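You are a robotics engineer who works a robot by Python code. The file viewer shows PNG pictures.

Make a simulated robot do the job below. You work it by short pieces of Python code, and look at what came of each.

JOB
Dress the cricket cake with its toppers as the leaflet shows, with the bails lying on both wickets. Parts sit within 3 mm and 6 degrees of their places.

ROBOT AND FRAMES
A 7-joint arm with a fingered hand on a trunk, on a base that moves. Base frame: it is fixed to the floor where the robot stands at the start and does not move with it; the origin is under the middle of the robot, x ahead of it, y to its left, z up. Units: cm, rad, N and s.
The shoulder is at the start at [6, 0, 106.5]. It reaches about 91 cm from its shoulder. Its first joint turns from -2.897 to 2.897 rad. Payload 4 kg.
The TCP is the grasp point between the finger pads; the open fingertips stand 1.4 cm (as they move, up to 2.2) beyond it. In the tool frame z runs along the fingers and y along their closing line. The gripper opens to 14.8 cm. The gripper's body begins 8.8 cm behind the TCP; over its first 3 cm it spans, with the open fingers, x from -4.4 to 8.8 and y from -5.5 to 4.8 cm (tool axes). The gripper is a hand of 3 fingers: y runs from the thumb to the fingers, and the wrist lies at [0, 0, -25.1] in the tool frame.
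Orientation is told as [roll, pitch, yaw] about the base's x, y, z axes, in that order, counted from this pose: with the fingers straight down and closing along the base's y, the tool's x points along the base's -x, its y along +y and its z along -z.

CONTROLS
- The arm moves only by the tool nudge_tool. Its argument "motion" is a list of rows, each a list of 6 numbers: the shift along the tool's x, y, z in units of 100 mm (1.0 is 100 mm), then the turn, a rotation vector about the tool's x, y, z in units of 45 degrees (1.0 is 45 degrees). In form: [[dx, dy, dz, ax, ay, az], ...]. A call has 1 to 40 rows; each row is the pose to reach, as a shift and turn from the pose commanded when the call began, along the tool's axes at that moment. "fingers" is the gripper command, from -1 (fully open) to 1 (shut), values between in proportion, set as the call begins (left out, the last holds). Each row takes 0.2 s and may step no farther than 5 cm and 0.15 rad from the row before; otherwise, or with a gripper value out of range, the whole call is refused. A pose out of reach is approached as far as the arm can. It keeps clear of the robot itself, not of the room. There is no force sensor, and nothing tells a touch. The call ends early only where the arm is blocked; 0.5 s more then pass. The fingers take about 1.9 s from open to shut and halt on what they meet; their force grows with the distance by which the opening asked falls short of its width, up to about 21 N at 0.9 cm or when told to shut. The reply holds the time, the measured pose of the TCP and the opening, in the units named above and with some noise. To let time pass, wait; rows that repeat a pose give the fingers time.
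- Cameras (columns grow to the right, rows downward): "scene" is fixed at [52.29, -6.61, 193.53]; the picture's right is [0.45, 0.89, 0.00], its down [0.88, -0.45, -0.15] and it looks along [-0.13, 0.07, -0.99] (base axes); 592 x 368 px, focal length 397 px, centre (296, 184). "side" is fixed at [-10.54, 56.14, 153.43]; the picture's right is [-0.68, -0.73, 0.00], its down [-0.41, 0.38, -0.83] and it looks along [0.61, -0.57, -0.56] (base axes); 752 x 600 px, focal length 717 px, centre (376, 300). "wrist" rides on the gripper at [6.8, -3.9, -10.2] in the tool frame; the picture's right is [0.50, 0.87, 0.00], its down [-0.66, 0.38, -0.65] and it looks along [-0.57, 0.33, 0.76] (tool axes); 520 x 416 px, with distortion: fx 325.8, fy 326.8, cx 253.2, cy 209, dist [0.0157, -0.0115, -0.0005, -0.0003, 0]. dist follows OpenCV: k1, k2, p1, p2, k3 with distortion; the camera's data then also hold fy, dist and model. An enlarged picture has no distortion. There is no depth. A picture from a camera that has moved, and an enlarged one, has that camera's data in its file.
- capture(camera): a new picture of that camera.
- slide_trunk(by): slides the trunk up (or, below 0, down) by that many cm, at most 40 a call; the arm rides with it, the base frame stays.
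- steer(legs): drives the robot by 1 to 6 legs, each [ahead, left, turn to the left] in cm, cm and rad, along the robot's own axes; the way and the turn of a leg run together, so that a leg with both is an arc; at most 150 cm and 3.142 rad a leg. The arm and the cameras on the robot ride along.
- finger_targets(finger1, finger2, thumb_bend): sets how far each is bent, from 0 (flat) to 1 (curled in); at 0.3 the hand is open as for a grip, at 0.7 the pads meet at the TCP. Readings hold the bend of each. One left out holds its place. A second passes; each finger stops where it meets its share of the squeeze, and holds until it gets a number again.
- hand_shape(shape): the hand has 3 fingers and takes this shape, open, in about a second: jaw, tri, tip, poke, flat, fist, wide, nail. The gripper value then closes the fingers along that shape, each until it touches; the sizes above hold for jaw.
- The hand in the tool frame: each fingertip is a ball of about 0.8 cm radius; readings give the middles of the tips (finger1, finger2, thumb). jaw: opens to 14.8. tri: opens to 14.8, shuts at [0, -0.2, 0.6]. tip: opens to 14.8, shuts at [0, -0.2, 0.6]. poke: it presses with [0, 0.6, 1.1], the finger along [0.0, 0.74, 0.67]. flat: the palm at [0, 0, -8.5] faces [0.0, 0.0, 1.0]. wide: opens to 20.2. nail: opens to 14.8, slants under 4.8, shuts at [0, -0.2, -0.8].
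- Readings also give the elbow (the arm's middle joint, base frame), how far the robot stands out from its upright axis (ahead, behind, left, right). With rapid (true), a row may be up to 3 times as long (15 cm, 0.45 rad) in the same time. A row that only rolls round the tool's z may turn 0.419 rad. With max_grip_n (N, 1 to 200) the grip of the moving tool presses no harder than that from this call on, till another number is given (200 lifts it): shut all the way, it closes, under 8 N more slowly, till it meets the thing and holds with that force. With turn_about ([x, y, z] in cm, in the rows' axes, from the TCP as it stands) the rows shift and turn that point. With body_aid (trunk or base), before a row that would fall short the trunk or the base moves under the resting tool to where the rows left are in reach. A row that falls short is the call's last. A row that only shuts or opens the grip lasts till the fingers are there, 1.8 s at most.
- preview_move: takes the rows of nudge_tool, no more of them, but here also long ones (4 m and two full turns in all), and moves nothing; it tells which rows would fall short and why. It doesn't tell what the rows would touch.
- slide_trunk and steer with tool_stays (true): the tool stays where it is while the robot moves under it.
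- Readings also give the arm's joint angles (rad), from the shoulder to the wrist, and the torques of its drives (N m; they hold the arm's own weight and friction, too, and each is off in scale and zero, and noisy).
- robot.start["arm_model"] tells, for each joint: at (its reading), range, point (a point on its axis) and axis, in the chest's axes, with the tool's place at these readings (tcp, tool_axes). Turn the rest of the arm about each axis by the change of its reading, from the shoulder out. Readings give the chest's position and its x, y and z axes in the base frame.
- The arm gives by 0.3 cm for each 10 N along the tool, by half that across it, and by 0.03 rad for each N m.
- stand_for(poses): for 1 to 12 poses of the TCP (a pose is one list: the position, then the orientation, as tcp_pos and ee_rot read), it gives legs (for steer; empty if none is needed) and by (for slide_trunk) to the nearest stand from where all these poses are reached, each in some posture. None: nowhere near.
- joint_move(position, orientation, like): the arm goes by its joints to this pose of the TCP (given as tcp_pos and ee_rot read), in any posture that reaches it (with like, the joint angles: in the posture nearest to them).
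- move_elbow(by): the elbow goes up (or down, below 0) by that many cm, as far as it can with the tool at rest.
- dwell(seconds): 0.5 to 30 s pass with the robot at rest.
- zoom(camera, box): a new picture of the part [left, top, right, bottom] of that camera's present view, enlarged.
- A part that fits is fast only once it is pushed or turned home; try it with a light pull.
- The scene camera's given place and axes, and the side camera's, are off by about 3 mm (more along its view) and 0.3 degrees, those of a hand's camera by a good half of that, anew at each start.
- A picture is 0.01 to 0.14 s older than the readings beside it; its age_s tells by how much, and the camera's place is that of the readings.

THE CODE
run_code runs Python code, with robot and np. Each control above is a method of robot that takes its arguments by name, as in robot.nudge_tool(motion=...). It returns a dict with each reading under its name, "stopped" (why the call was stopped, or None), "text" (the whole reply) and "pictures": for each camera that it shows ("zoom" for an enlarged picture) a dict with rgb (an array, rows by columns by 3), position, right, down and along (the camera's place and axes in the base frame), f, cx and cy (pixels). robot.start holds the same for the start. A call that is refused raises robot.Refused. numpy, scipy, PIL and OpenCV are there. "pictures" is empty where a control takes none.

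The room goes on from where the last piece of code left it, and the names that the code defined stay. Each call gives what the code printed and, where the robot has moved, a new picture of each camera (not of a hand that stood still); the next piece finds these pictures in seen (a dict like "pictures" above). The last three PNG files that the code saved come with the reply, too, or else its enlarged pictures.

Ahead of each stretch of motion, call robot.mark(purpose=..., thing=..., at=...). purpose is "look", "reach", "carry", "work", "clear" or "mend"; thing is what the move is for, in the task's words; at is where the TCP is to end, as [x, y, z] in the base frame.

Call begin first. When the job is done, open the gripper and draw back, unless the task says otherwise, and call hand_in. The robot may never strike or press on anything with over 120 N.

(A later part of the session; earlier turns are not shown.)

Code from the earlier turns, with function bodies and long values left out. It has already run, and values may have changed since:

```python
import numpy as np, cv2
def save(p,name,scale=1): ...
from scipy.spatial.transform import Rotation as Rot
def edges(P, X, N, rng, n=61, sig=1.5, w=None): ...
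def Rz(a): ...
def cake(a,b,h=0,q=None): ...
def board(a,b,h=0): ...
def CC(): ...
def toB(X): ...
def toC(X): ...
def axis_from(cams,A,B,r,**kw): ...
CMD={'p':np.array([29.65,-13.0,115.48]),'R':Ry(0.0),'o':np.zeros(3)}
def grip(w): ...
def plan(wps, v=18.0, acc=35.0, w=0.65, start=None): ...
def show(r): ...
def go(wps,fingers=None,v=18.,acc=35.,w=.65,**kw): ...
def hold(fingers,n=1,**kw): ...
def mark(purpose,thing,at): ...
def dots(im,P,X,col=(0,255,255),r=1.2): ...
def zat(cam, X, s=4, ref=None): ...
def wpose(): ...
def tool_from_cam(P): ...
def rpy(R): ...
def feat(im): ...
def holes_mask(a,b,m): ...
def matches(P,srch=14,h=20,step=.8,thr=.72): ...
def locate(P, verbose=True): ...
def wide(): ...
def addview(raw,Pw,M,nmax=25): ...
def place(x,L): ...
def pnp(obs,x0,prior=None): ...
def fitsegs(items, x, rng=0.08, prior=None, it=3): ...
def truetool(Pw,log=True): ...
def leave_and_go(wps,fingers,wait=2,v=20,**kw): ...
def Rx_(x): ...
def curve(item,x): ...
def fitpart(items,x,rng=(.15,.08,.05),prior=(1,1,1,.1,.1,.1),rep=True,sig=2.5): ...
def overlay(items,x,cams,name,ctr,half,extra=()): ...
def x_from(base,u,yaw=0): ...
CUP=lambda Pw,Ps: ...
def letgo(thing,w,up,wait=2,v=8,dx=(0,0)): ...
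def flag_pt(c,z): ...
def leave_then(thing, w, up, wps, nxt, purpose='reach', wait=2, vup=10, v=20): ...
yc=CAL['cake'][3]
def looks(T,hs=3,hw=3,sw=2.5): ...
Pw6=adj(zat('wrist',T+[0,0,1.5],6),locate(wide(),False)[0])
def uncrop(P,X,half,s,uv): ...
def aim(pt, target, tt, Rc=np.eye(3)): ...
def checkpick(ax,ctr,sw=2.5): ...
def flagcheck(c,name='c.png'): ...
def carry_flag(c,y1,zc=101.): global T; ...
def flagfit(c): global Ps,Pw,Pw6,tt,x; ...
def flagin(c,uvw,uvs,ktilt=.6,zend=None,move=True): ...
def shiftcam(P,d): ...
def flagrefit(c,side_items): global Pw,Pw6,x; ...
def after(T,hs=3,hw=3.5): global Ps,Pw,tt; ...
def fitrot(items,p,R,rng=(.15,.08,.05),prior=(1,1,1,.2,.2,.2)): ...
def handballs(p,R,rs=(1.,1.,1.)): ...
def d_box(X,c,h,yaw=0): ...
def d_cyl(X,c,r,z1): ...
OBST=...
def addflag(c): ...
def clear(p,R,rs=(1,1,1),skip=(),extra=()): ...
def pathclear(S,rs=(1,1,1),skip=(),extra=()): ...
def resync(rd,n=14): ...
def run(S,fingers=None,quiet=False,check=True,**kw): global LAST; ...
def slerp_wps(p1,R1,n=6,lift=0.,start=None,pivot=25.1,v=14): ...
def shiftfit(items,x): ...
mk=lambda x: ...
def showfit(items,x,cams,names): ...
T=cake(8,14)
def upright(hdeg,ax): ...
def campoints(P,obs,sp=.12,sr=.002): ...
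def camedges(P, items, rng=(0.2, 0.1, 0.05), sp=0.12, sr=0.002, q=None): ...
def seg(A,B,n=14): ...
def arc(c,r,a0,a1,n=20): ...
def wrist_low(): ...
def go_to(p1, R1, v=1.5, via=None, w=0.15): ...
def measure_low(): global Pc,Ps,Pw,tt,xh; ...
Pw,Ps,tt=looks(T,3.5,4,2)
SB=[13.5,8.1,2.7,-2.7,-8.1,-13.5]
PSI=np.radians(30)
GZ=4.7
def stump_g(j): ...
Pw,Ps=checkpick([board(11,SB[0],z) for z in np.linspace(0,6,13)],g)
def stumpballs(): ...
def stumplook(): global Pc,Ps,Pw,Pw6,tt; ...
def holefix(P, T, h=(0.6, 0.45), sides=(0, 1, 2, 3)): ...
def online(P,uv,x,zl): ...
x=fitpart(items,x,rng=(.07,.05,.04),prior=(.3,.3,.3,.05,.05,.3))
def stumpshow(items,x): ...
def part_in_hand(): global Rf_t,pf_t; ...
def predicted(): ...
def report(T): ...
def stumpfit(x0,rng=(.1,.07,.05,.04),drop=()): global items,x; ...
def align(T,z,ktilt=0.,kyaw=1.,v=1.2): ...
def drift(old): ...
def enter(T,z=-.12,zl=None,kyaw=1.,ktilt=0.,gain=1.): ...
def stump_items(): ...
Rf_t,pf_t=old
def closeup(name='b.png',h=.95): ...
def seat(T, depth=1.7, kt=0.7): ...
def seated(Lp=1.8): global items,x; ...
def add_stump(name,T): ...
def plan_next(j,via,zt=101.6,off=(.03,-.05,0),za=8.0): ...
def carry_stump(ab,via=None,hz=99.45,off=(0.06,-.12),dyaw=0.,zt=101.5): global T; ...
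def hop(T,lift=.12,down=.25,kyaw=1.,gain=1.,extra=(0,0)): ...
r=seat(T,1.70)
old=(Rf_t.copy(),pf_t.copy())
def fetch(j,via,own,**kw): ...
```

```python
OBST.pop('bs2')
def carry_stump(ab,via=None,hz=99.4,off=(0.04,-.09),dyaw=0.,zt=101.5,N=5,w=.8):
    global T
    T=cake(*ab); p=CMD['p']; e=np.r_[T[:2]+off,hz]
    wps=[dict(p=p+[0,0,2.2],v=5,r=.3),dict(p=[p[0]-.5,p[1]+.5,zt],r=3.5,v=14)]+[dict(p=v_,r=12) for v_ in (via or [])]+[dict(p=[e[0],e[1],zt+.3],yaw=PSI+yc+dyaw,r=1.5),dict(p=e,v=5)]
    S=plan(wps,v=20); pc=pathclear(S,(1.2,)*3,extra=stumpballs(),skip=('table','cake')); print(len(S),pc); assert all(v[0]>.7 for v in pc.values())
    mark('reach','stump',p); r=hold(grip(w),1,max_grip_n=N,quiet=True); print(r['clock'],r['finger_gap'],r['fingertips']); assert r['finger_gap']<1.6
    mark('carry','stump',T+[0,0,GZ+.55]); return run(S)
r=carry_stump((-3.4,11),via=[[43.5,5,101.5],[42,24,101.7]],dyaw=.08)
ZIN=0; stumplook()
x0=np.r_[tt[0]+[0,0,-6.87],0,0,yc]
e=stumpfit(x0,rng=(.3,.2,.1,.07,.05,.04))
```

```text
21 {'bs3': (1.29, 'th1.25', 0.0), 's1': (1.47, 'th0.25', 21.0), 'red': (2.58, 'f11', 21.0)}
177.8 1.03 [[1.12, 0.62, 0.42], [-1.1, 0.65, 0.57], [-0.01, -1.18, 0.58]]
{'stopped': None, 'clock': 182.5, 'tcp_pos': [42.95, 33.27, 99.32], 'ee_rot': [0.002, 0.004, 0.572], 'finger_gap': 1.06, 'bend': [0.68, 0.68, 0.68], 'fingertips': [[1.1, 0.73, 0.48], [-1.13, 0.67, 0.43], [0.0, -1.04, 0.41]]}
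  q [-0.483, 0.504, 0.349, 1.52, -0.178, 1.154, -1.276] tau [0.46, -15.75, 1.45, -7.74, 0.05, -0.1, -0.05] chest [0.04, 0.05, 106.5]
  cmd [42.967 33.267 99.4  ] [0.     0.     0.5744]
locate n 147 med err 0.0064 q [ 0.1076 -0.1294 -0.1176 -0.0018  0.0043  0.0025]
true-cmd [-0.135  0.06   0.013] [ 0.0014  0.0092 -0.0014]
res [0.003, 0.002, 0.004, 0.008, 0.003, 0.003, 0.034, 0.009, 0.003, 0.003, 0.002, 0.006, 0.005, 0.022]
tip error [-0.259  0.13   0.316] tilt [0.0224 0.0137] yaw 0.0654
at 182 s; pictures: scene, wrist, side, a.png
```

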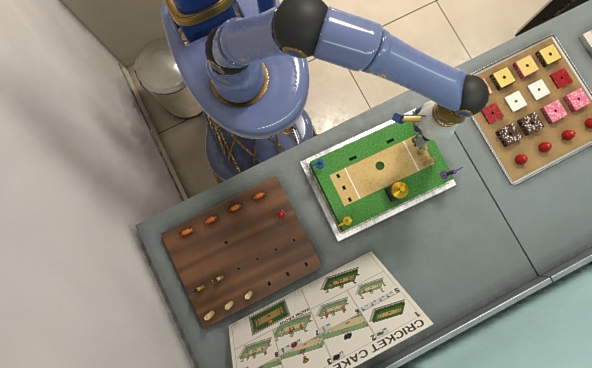

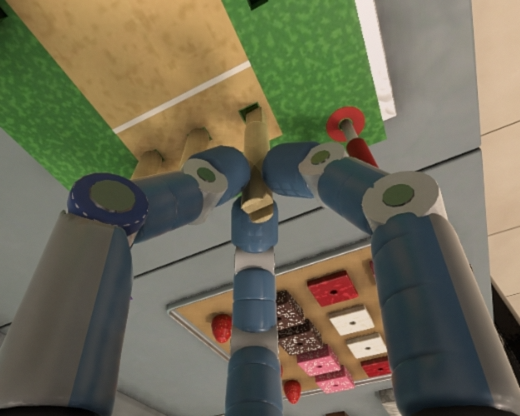

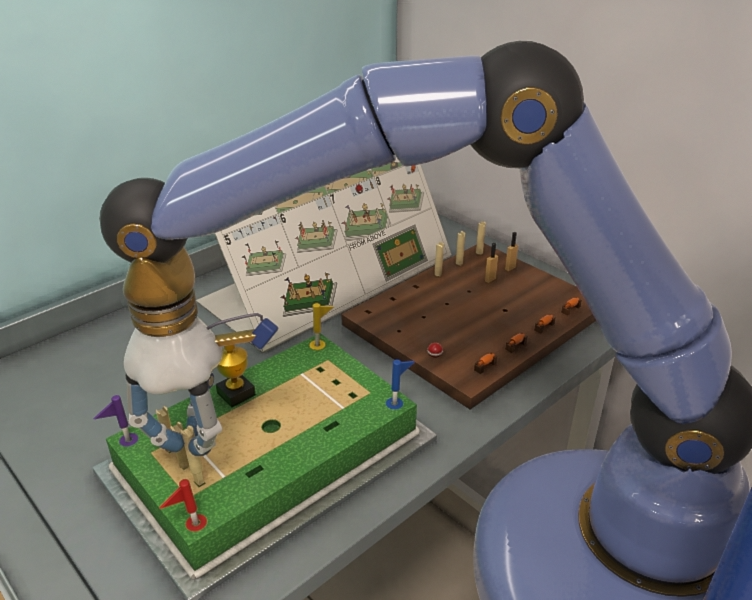

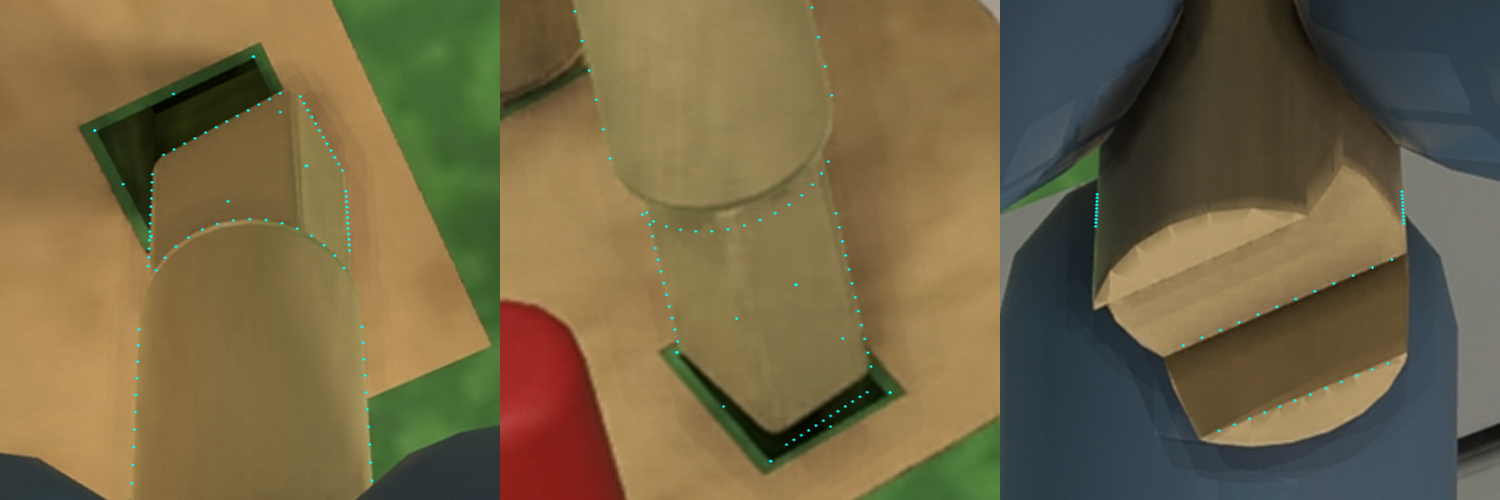

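```python
x0=x.copy(); x0[:3]+=(np.asarray(Pw6['position'])-x[:3])/np.linalg.norm(np.asarray(Pw6['position'])-x[:3])*.17
e=stumpfit(x0,rng=(.08,.06,.05,.04)); print(pf_t,Rf_t[:,2]); 
def bestfit(x0,drop=(),dz=(-.15,0,.15,.3)):
    global x
    u=np.asarray(Pw6['position'])-x0[:3]; u/=np.linalg.norm(u); its=[it for i,it in enumerate(stump_items()) if i not in drop]
    xa=fitpart([it for it in its if it[0] is not Ps],x0,rng=(.3,.2,.1,.07),prior=(.2,.2,.05,.03,.03,.3),rep=False); best=None
    for d in dz:
        xx=fitpart(its,xa+np.r_[u*d,0,0,0],rng=(.08,.06,.04),prior=(.2,.2,.2,.03,.03,.3),rep=False); sc=0
        for it in its:
            P,L,X,N=curve(it,xx); off,st=edges(P,X,N,.06,sig=3); sc+=np.mean(np.minimum(np.abs(off),.03))
        if best is None or sc<best[0]: best=(sc,xx)
    return stumpfit(best[1],rng=(.05,.04),drop=drop)
e=bestfit(np.r_[tt[0]+[0,0,-6.87],0,0,yc]); print(pf_t)
```

```text
res [0.003, 0.002, 0.004, 0.007, 0.003, 0.003, 0.034, 0.009, 0.003, 0.003, 0.002, 0.006, 0.005, 0.022]
tip error [-0.259  0.13   0.316] tilt [0.0224 0.0137] yaw 0.0649
[-0.00376589  0.18523182  6.91314557] [-0.01925435  0.00547588 -0.99980141]
res [0.003, 0.002, 0.004, 0.007, 0.003, 0.002, 0.035, 0.009, 0.003, 0.003, 0.002, 0.006, 0.005, 0.021]
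tip error [-0.259  0.13   0.316] tilt [0.0224 0.0136] yaw 0.0649
[-0.003759    0.18522441  6.91288508]
at 182 s; pictures: a.png
```

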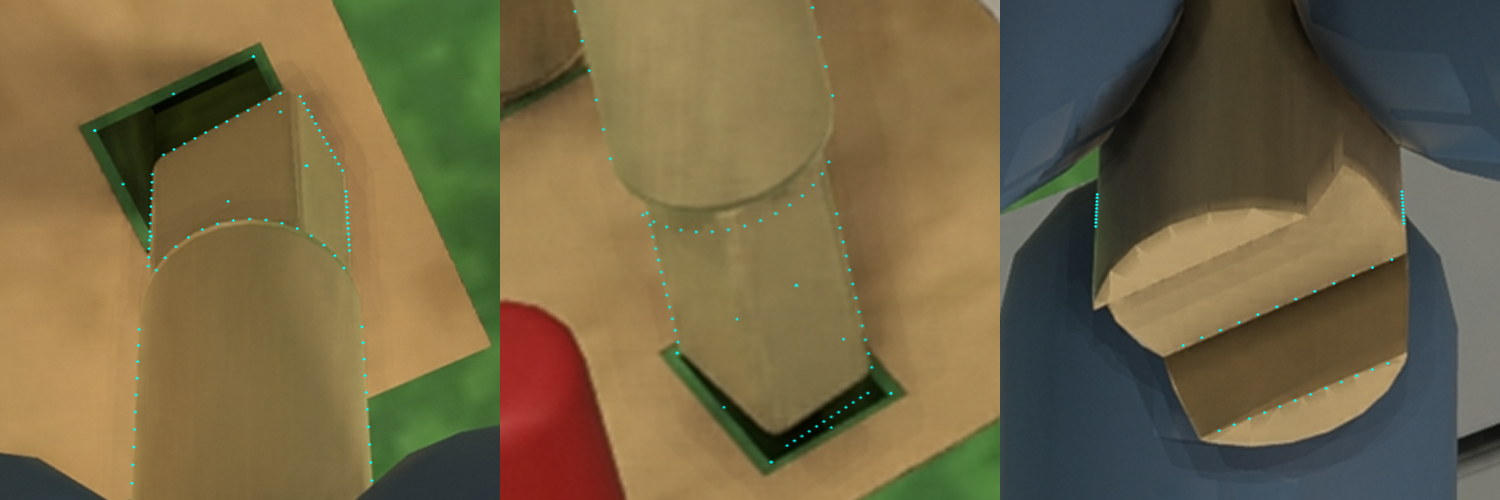

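```python
import time
print(Ps['raw'].keys(), Ps['raw'].get('age_s'),Pw6['raw'].get('age_s') if 'raw' in Pw6 else None)
time.sleep(.5)
stumplook(); print(Ps['raw'].get('age_s')); e=bestfit(np.r_[tt[0]+[0,0,-6.87],0,0,yc]); print(pf_t)
```

```text
dict_keys(['position', 'right', 'down', 'along', 'f', 'cx', 'cy', 'age_s']) 0.105 0.048
locate n 148 med err 0.0073 q [ 0.1037 -0.1262 -0.1179 -0.0016  0.0045  0.0026]
true-cmd [-0.133  0.06   0.014] [ 0.0013  0.0094 -0.0013]
0.105
res [0.004, 0.002, 0.003, 0.011, 0.002, 0.003, 0.032, 0.006, 0.003, 0.002, 0.002, 0.006, 0.005, 0.021]
tip error [-0.26   0.129  0.316] tilt [0.0227 0.0138] yaw 0.0624
[-0.00315228  0.18550059  6.91345709]
at 182 s; pictures: a.png
```

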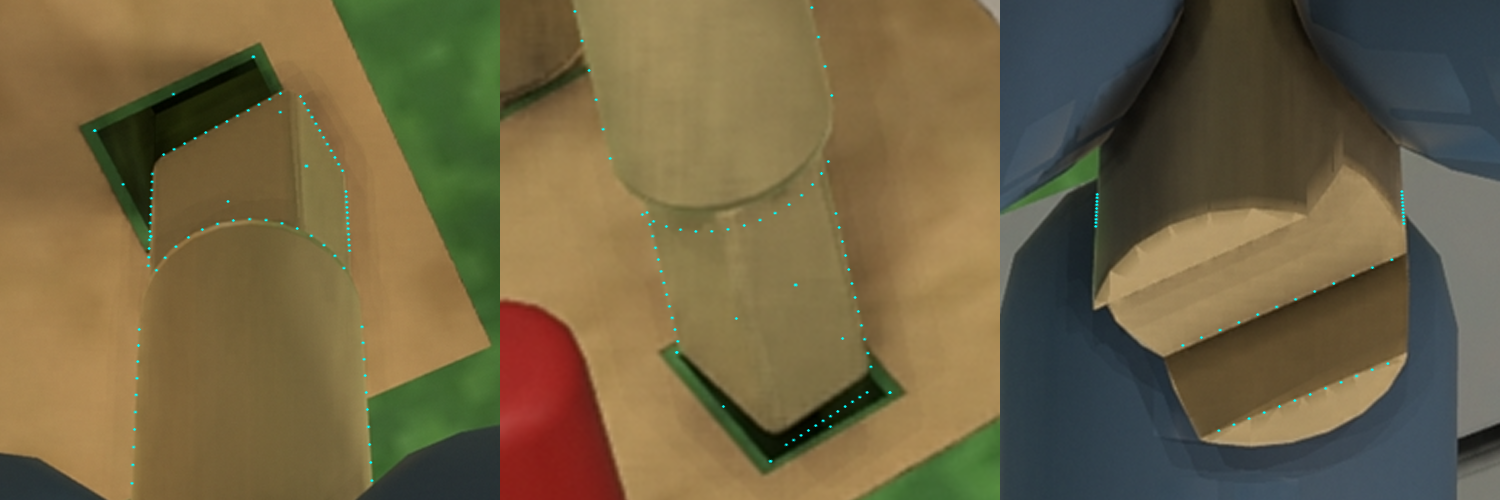

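```python
old=(Rf_t.copy(),pf_t.copy())
mark('carry','stump',T+[0,0,GZ+.55]); LAST=robot.dwell(seconds=.5)
stumplook(); e=bestfit(predicted()); drift(old)
```

```text
locate n 147 med err 0.007 q [ 0.1077 -0.1482 -0.1219 -0.0017  0.0045  0.0026]
true-cmd [-0.112  0.031  0.028] [ 0.002   0.0092 -0.0015]
res [0.004, 0.004, 0.005, 0.014, 0.004, 0.008, 0.011, 0.015, 0.011, 0.001, 0.002, 0.004, 0.007, 0.018]
tip error [-0.25   0.08   0.391] tilt [0.0214 0.0101] yaw 0.0631
in-hand drift: tip [ 0.026 -0.013 -0.061] rot [-0.0019 -0.0026 -0.0008] axis [-0.017  0.004 -1.   ] gap 1.06 [[1.1, 0.73, 0.48], [-1.13, 0.67, 0.43], [0.0, -1.04, 0.41]] 183.0
at 183 s; pictures: scene, wrist, side, a.png
```

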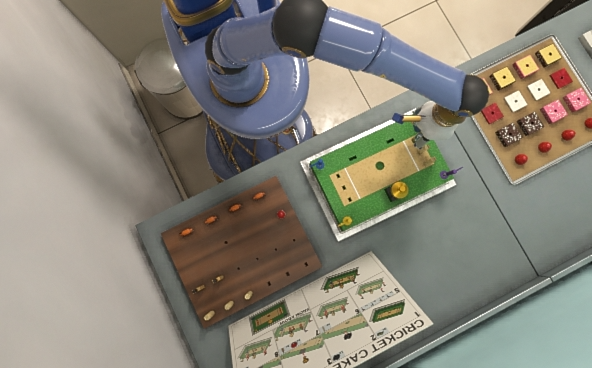

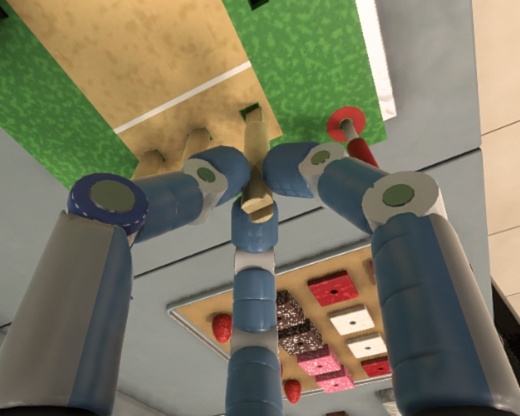

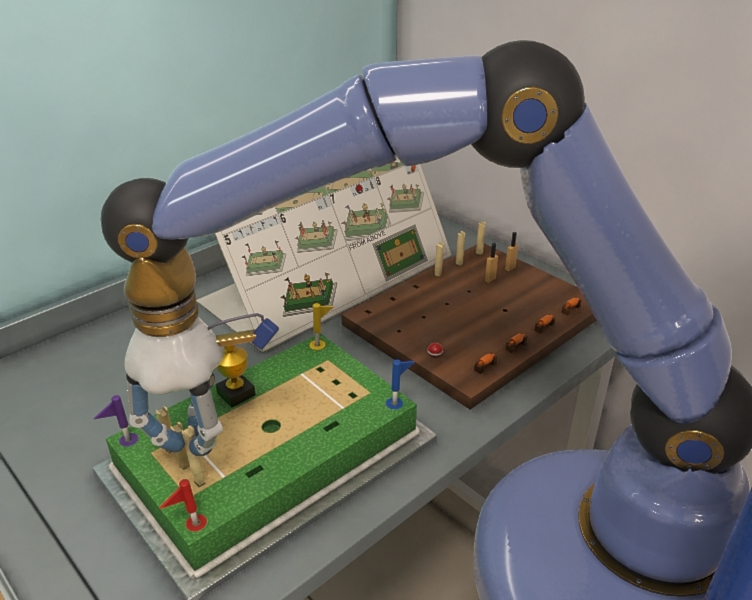

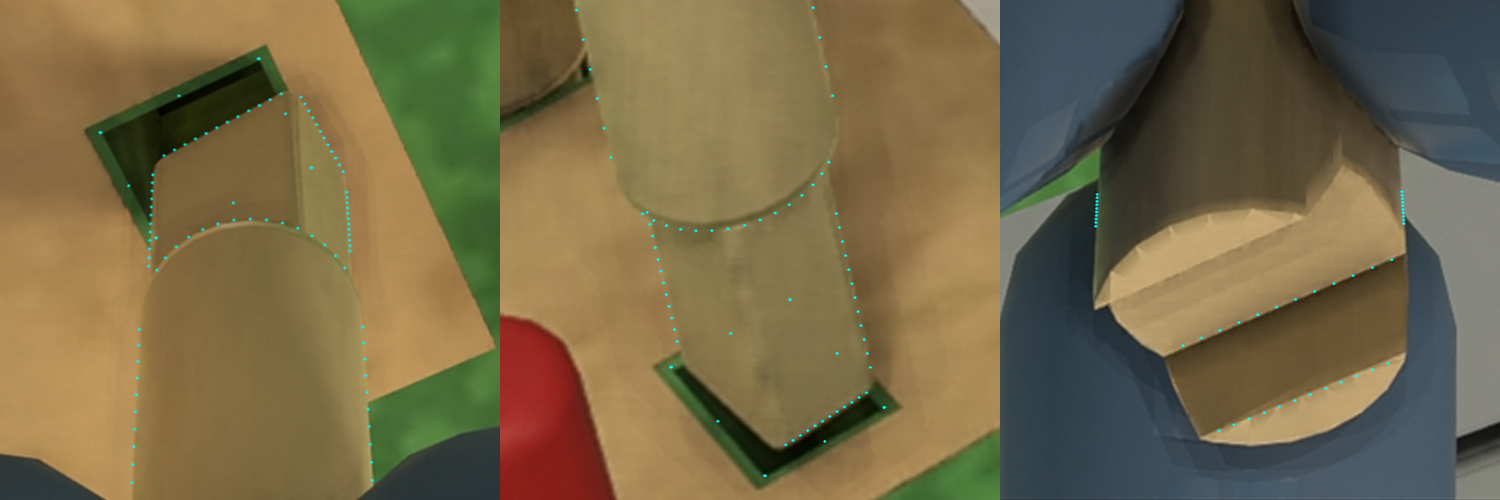

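```python
def enter(T,z=-.12,zl=None,kyaw=1.,ktilt=0.,gain=1.):
    u=Rx_(x)[:,2]; Rc=Rz(kyaw*(yc-x[5]))@Rot.from_rotvec(ktilt*np.cross(u,[0,0,1])).as_matrix(); p1,o1=aim(x[:3],T+[0,0,z],tt,Rc)
    p=CMD['p'].copy(); p1[:2]=p[:2]+gain*(p1-p)[:2]; h=x[2]-T[2]; zl=max(.1,min(h,.2)) if zl is None else zl
    zm=p[2]+zl-h
    S=[np.r_[(p[:2]+p1[:2])/2,(p[2]+zm)/2 if zm<p[2] else zm,(CMD['o']+o1)/2],np.r_[p1[:2],zm,o1],np.r_[p1[:2],(2*zm+p1[2])/3,o1],np.r_[p1[:2],(zm+5*p1[2])/6,o1],np.r_[p1,o1]]
    return run(np.array(S),quiet=True)
old=(Rf_t.copy(),pf_t.copy())
r=enter(T,-.10,kyaw=1)
ZIN=.4; stumplook(); e=stumpfit(predicted(),drop=(0,1,6)); drift(old); closeup()
```

```text
locate n 148 med err 0.0063 q [-0.0471 -0.0591 -0.2432  0.0013  0.0047  0.0013]
true-cmd [-0.068  0.053  0.036] [-0.0004  0.0046  0.0023]
res [0.006, 0.003, 0.006, 0.004, 0.009, 0.005, 0.01, 0.003, 0.003, 0.011, 0.025]
tip error [ 0.07  -0.003 -0.07 ] tilt [0.017  0.0109] yaw 0.0063
in-hand drift: tip [ 0.006 -0.004 -0.024] rot [-0.0005 -0.0009 -0.0026] axis [-0.016  0.003 -1.   ] gap 1.06 [[1.1, 0.73, 0.48], [-1.13, 0.67, 0.43], [0.0, -1.04, 0.41]] 184.3
at 184 s; pictures: scene, wrist, side, a.png, b.png
```

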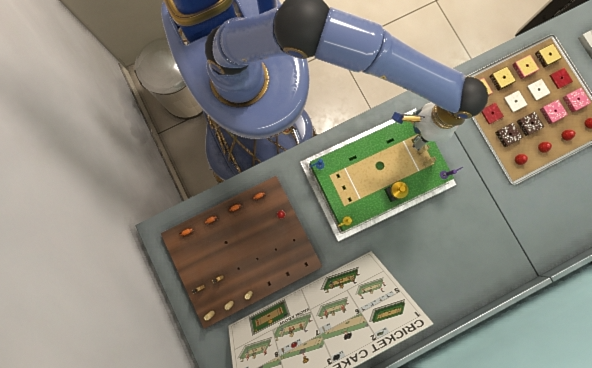

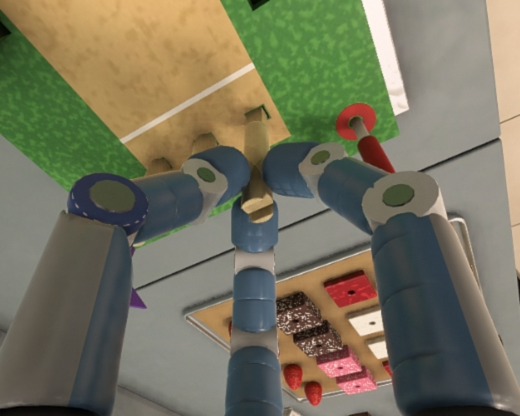

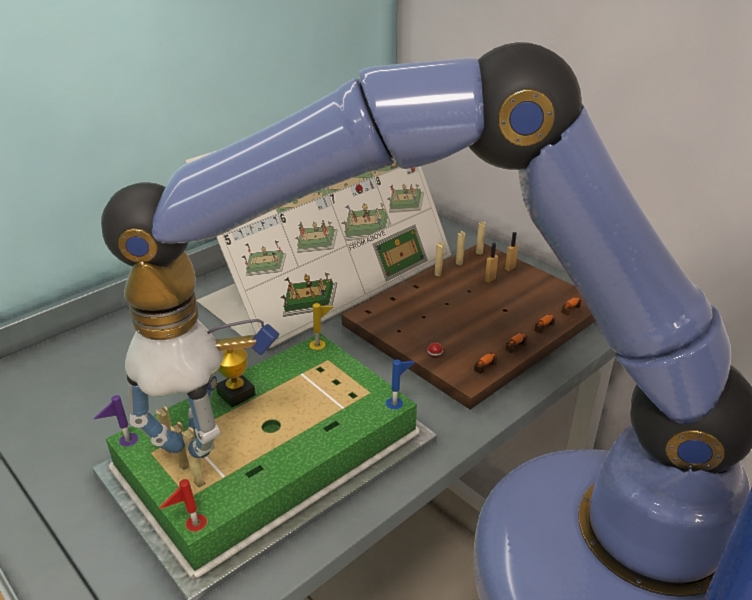

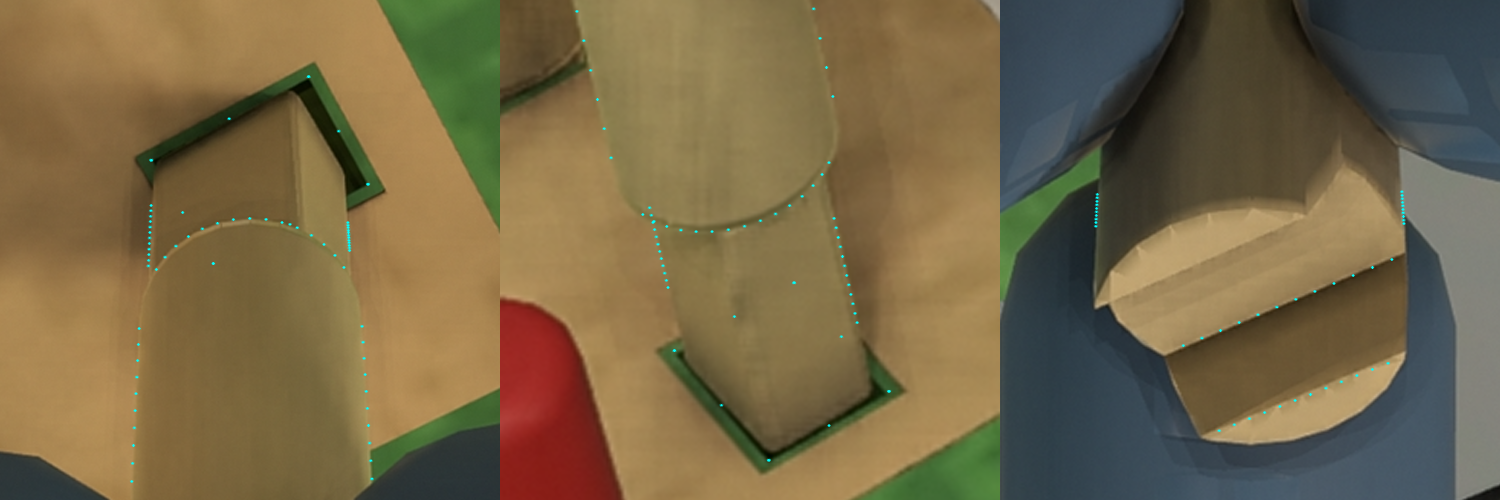

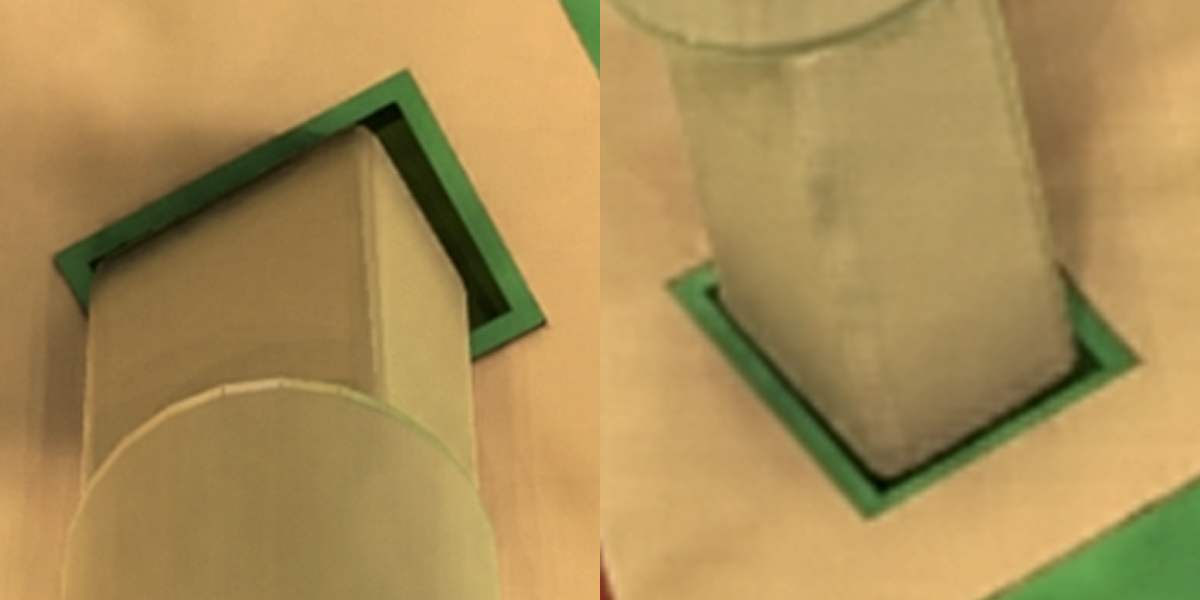

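```python
old=(Rf_t.copy(),pf_t.copy())
r=hop(T,.06,.18,kyaw=0,gain=.7)
stumplook(); e=stumpfit(predicted(),drop=(0,1,6)); drift(old); closeup()
```

```text
locate n 145 med err 0.0059 q [ 0.0666 -0.0189 -0.1821  0.0013  0.0072  0.0006]
true-cmd [-0.037  0.045  0.042] [0.0003 0.0042 0.0023]
res [0.005, 0.003, 0.009, 0.005, 0.005, 0.003, 0.009, 0.004, 0.003, 0.012, 0.029]
tip error [ 0.019 -0.016 -0.242] tilt [0.0211 0.0125] yaw -0.0078
in-hand drift: tip [ 0.037  0.008 -0.002] rot [0.0001 0.005  0.0142] axis [-0.021  0.003 -1.   ] gap 1.06 [[1.1, 0.73, 0.48], [-1.13, 0.67, 0.43], [0.0, -1.04, 0.41]] 185.6
at 186 s; pictures: scene, wrist, side, a.png, b.png
```

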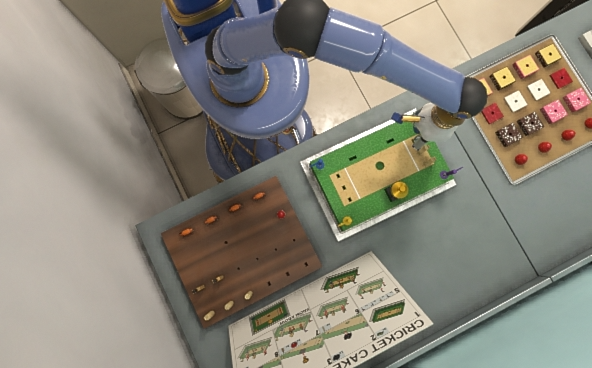

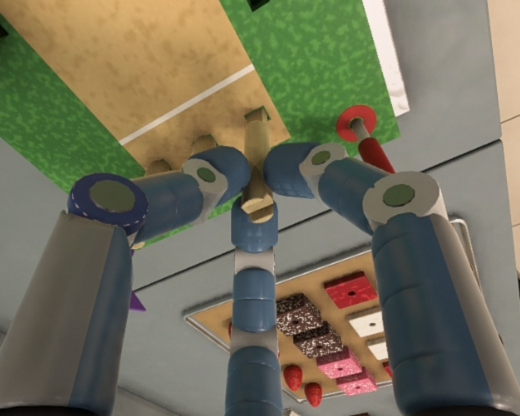

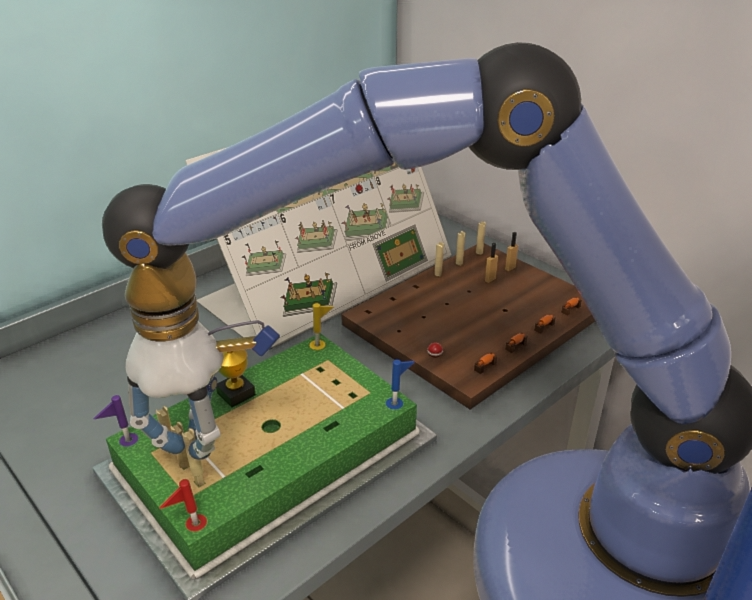

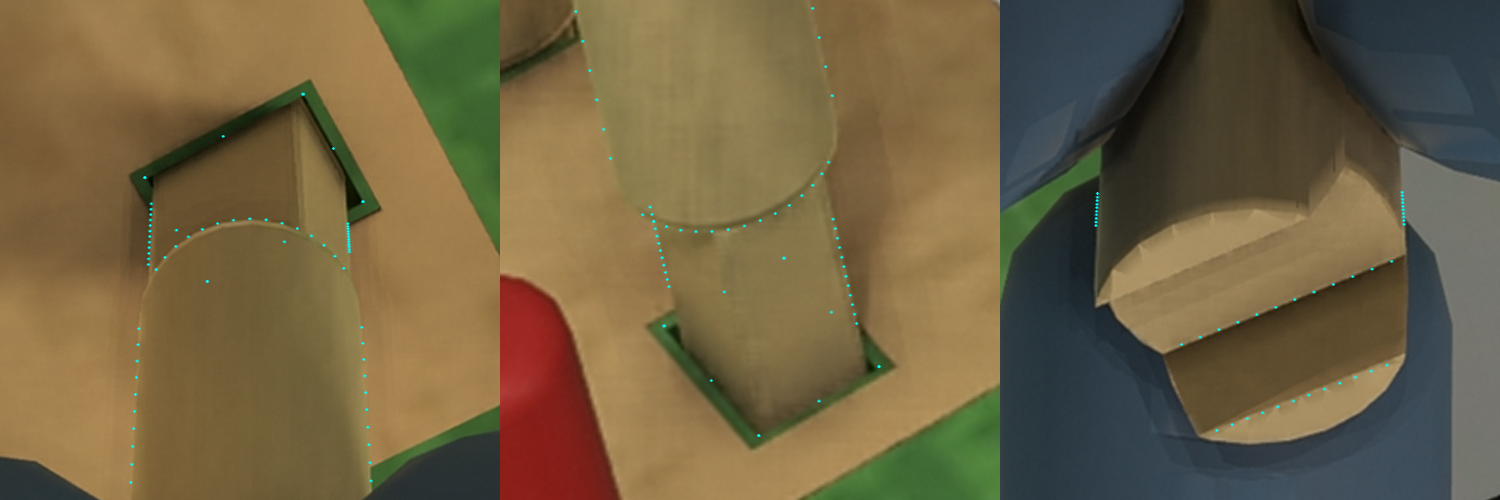

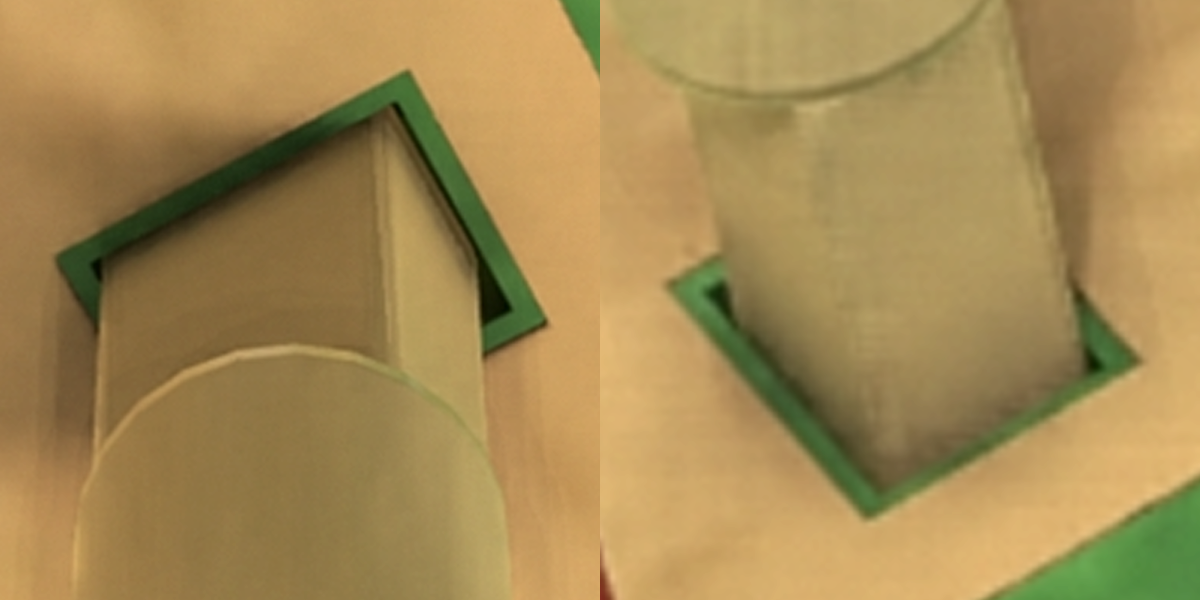

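```python
r=seat(T,1.73); print(r['joint torques'])
old=(Rf_t.copy(),pf_t.copy()); stumplook(); seated(); drift(old)
```

```text
[-0.16, -15.4, 1.29, -8.05, -0.02, 0.0, 0.03]
locate n 136 med err 0.0069 q [ 0.0191 -0.1178 -0.1164 -0.0006  0.003   0.0024]
true-cmd [-0.012  0.111  0.057] [-0.0012  0.004   0.0021]
res [0.001, 0.003, 0.002, 0.005, 0.008, 0.012, 0.004]
tip error [-0.021  0.005 -1.712] tilt [0.0137 0.0116] yaw 0.0049
in-hand drift: tip [-0.039 -0.011 -0.002] rot [ 0.0011 -0.0074 -0.0129] axis [-0.014  0.004 -1.   ] gap 1.06 [[1.1, 0.73, 0.48], [-1.13, 0.67, 0.43], [0.0, -1.04, 0.41]] 186.8
at 187 s; pictures: scene, wrist, side, a.png
```

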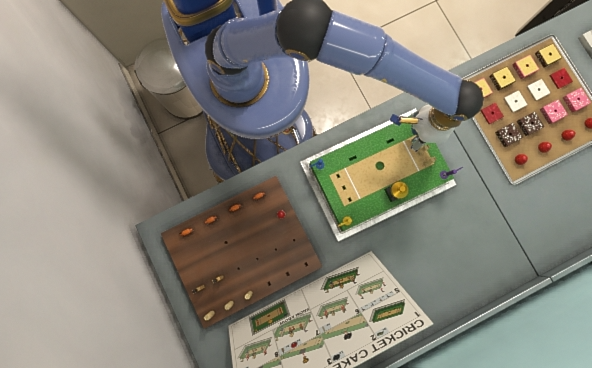

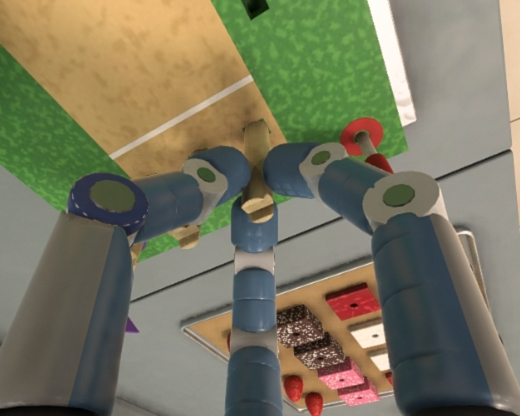

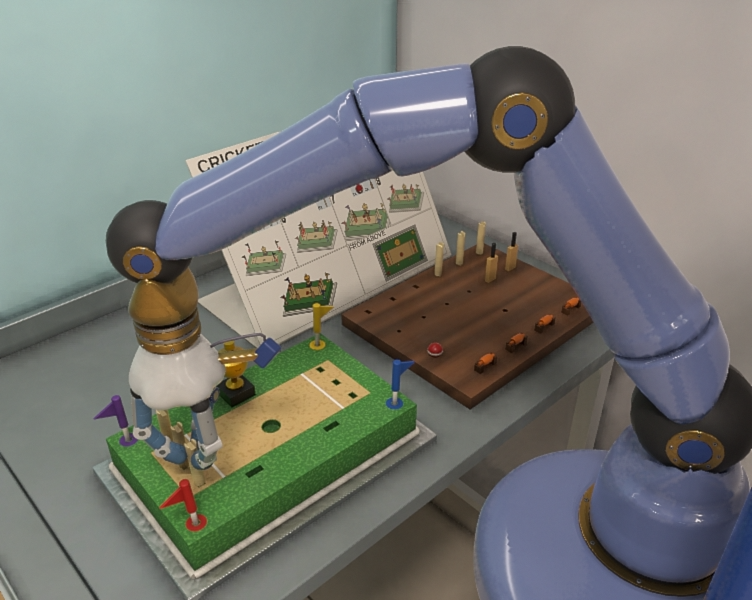

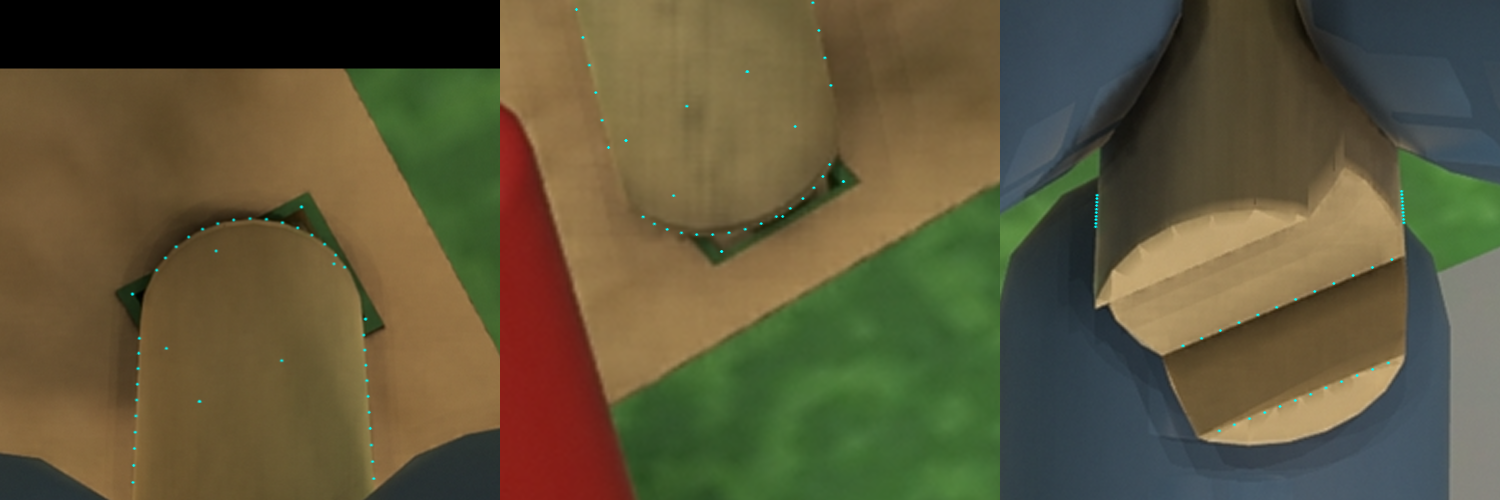

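```python
add_stump('s2',T)
fetch(3,[[47,12,102.6]],'s2')
Pc=zat('side',cake(0,11,3),5); save(Pc,'b.png')
```

```text
22 {'red': (1.73, 'f11.25', 0.0), 's1': (1.31, 'f20.25', 0.0), 's2': (0.46, 'f20', 0.0), 'bs3': (0.55, 'f10', 20.5), 'bs4': (1.04, 'th1', 22.0)}
[[1.72, 0.93, 0.49], [-1.7, 0.98, 0.65], [-0.05, -1.95, 0.55]]
{'stopped': None, 'clock': 192.9, 'tcp_pos': [58.9, -22.55, 93.58], 'ee_rot': [0.002, 0.001, 0.523], 'finger_gap': 2.64, 'bend': [0.64, 0.63, 0.63], 'fingertips': [[1.72, 0.93, 0.49], [-1.75, 1.0, 0.53], [0.0, -2.06, 0.59]]}
  q [0.443, 0.78, 0.072, 1.19, -0.054, 1.173, -2.464] tau [0.2, -19.83, 0.21, -7.87, 0.0, -0.13, -0.02] chest [0.06, 0.04, 106.43]
  cmd [ 58.863 -22.503  93.583] [0.     0.     0.5236]
at 193 s; pictures: scene, wrist, side, a.png, b.png
```

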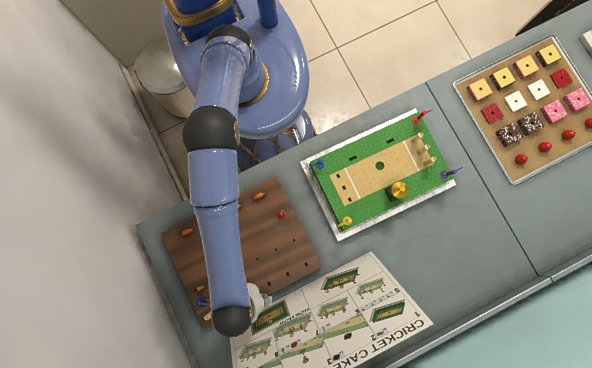

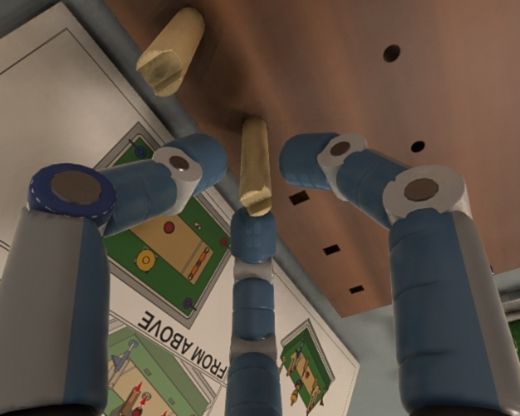

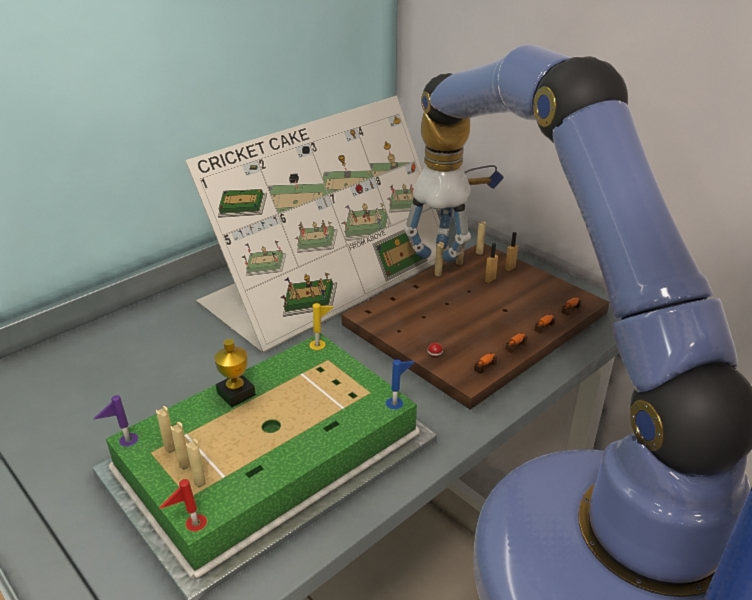

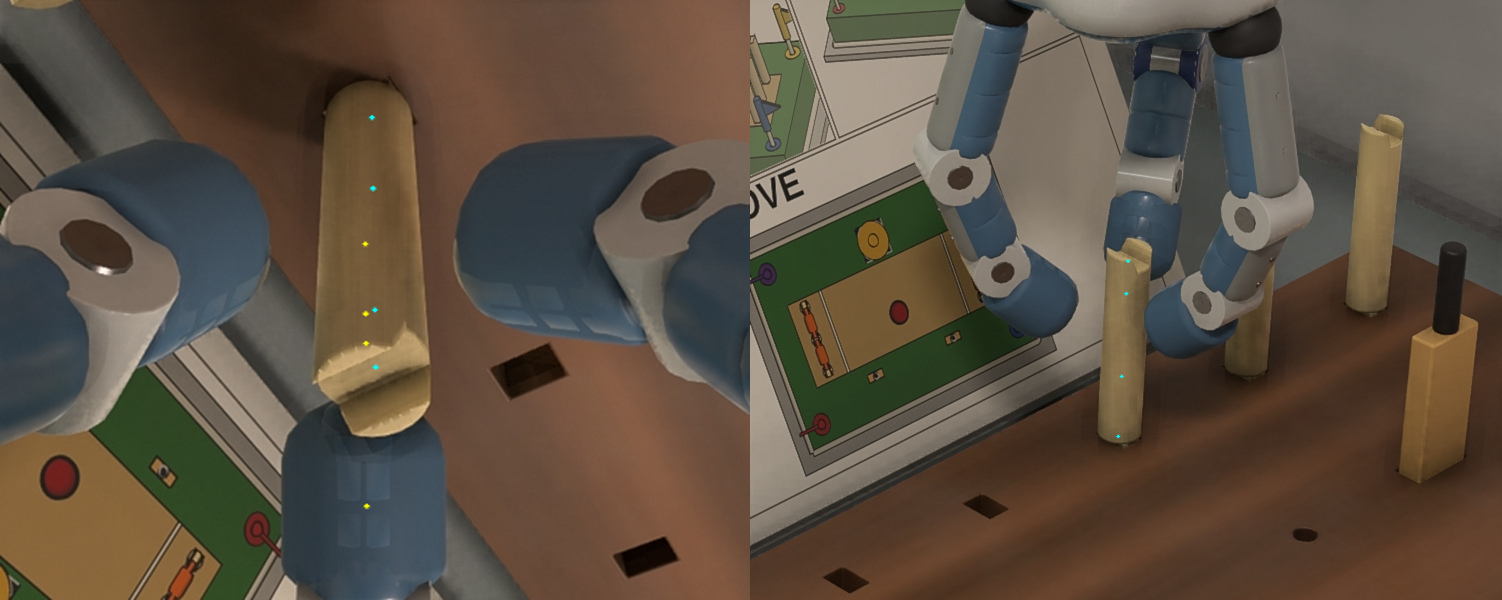

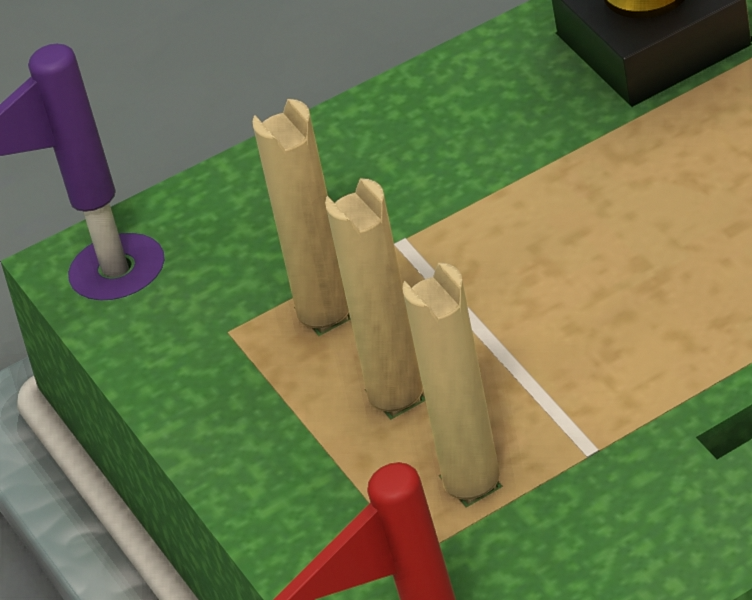

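```python
OBST.pop('bs3')
def carry_stump(ab,via=None,hz=99.35,off=(0.04,-.09),dyaw=0.,zt=101.5,N=5,w=.8):
    global T
    T=cake(*ab); p=CMD['p']; e=np.r_[T[:2]+off,hz]
    wps=[dict(p=p+[0,0,2.2],v=5,r=.3),dict(p=[p[0]-.5,p[1]+.5,zt],r=3.5,v=14)]+[dict(p=v_,r=12) for v_ in (via or [])]+[dict(p=[e[0],e[1],zt+.3],yaw=PSI+yc+dyaw,r=1.5),dict(p=e+[0,0,.3],v=5),dict(p=e,v=1.2)]
    S=plan(wps,v=20); pc=pathclear(S,(1.2,)*3,extra=stumpballs(),skip=('table','cake')); print(len(S),pc); assert all(v[0]>.7 for v in pc.values())
    mark('reach','stump',p); r=hold(grip(w),1,max_grip_n=N,quiet=True); print(r['clock'],r['finger_gap'],r['fingertips']); assert r['finger_gap']<1.6
    mark('carry','stump',T+[0,0,GZ+.55]); return run(S)
r=carry_stump((3.4,-11),via=[[49.5,-3,101.7]],dyaw=.03)
ZIN=0; stumplook(); e=bestfit(np.r_[tt[0]+[0,0,-6.87],0,0,yc]); print(pf_t)
```

```text
17 {'bs4': (1.29, 'th1.25', 0.0), 'yellow': (1.85, 'th1', 17.0)}
194.2 1.05 [[1.23, 0.66, 0.46], [-1.04, 0.59, 0.51], [0.03, -1.27, 0.45]]
{'stopped': None, 'clock': 197.9, 'tcp_pos': [49.2, 11.21, 99.41], 'ee_rot': [0.0, 0.001, 0.523], 'finger_gap': 1.06, 'bend': [0.67, 0.68, 0.67], 'fingertips': [[1.21, 0.69, 0.59], [-1.04, 0.59, 0.51], [0.03, -1.27, 0.45]]}
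  q [-0.042, 0.346, 0.262, 1.747, -0.099, 1.063, -1.756] tau [0.24, -13.53, 0.62, -7.64, 0.04, -0.1, -0.04] chest [0.05, 0.05, 106.43]
  cmd [49.122 11.078 99.35 ] [0.     0.     0.5244]
locate n 257 med err 0.0086 q [ 0.1066 -0.0926  0.0923  0.0003  0.0013 -0.0011]
true-cmd [-0.047  0.134 -0.042] [ 0.0004  0.0013 -0.0016]
res [0.001, 0.002, 0.011, 0.003, 0.001, 0.008, 0.003, 0.016, 0.007, 0.005, 0.014, 0.001, 0.01, 0.024]
tip error [ 0.031 -0.012  0.199] tilt [-0.0128  0.0103] yaw 0.0365
[-0.01137059 -0.07479619  6.92261531]
at 198 s; pictures: scene, wrist, side, a.png
```

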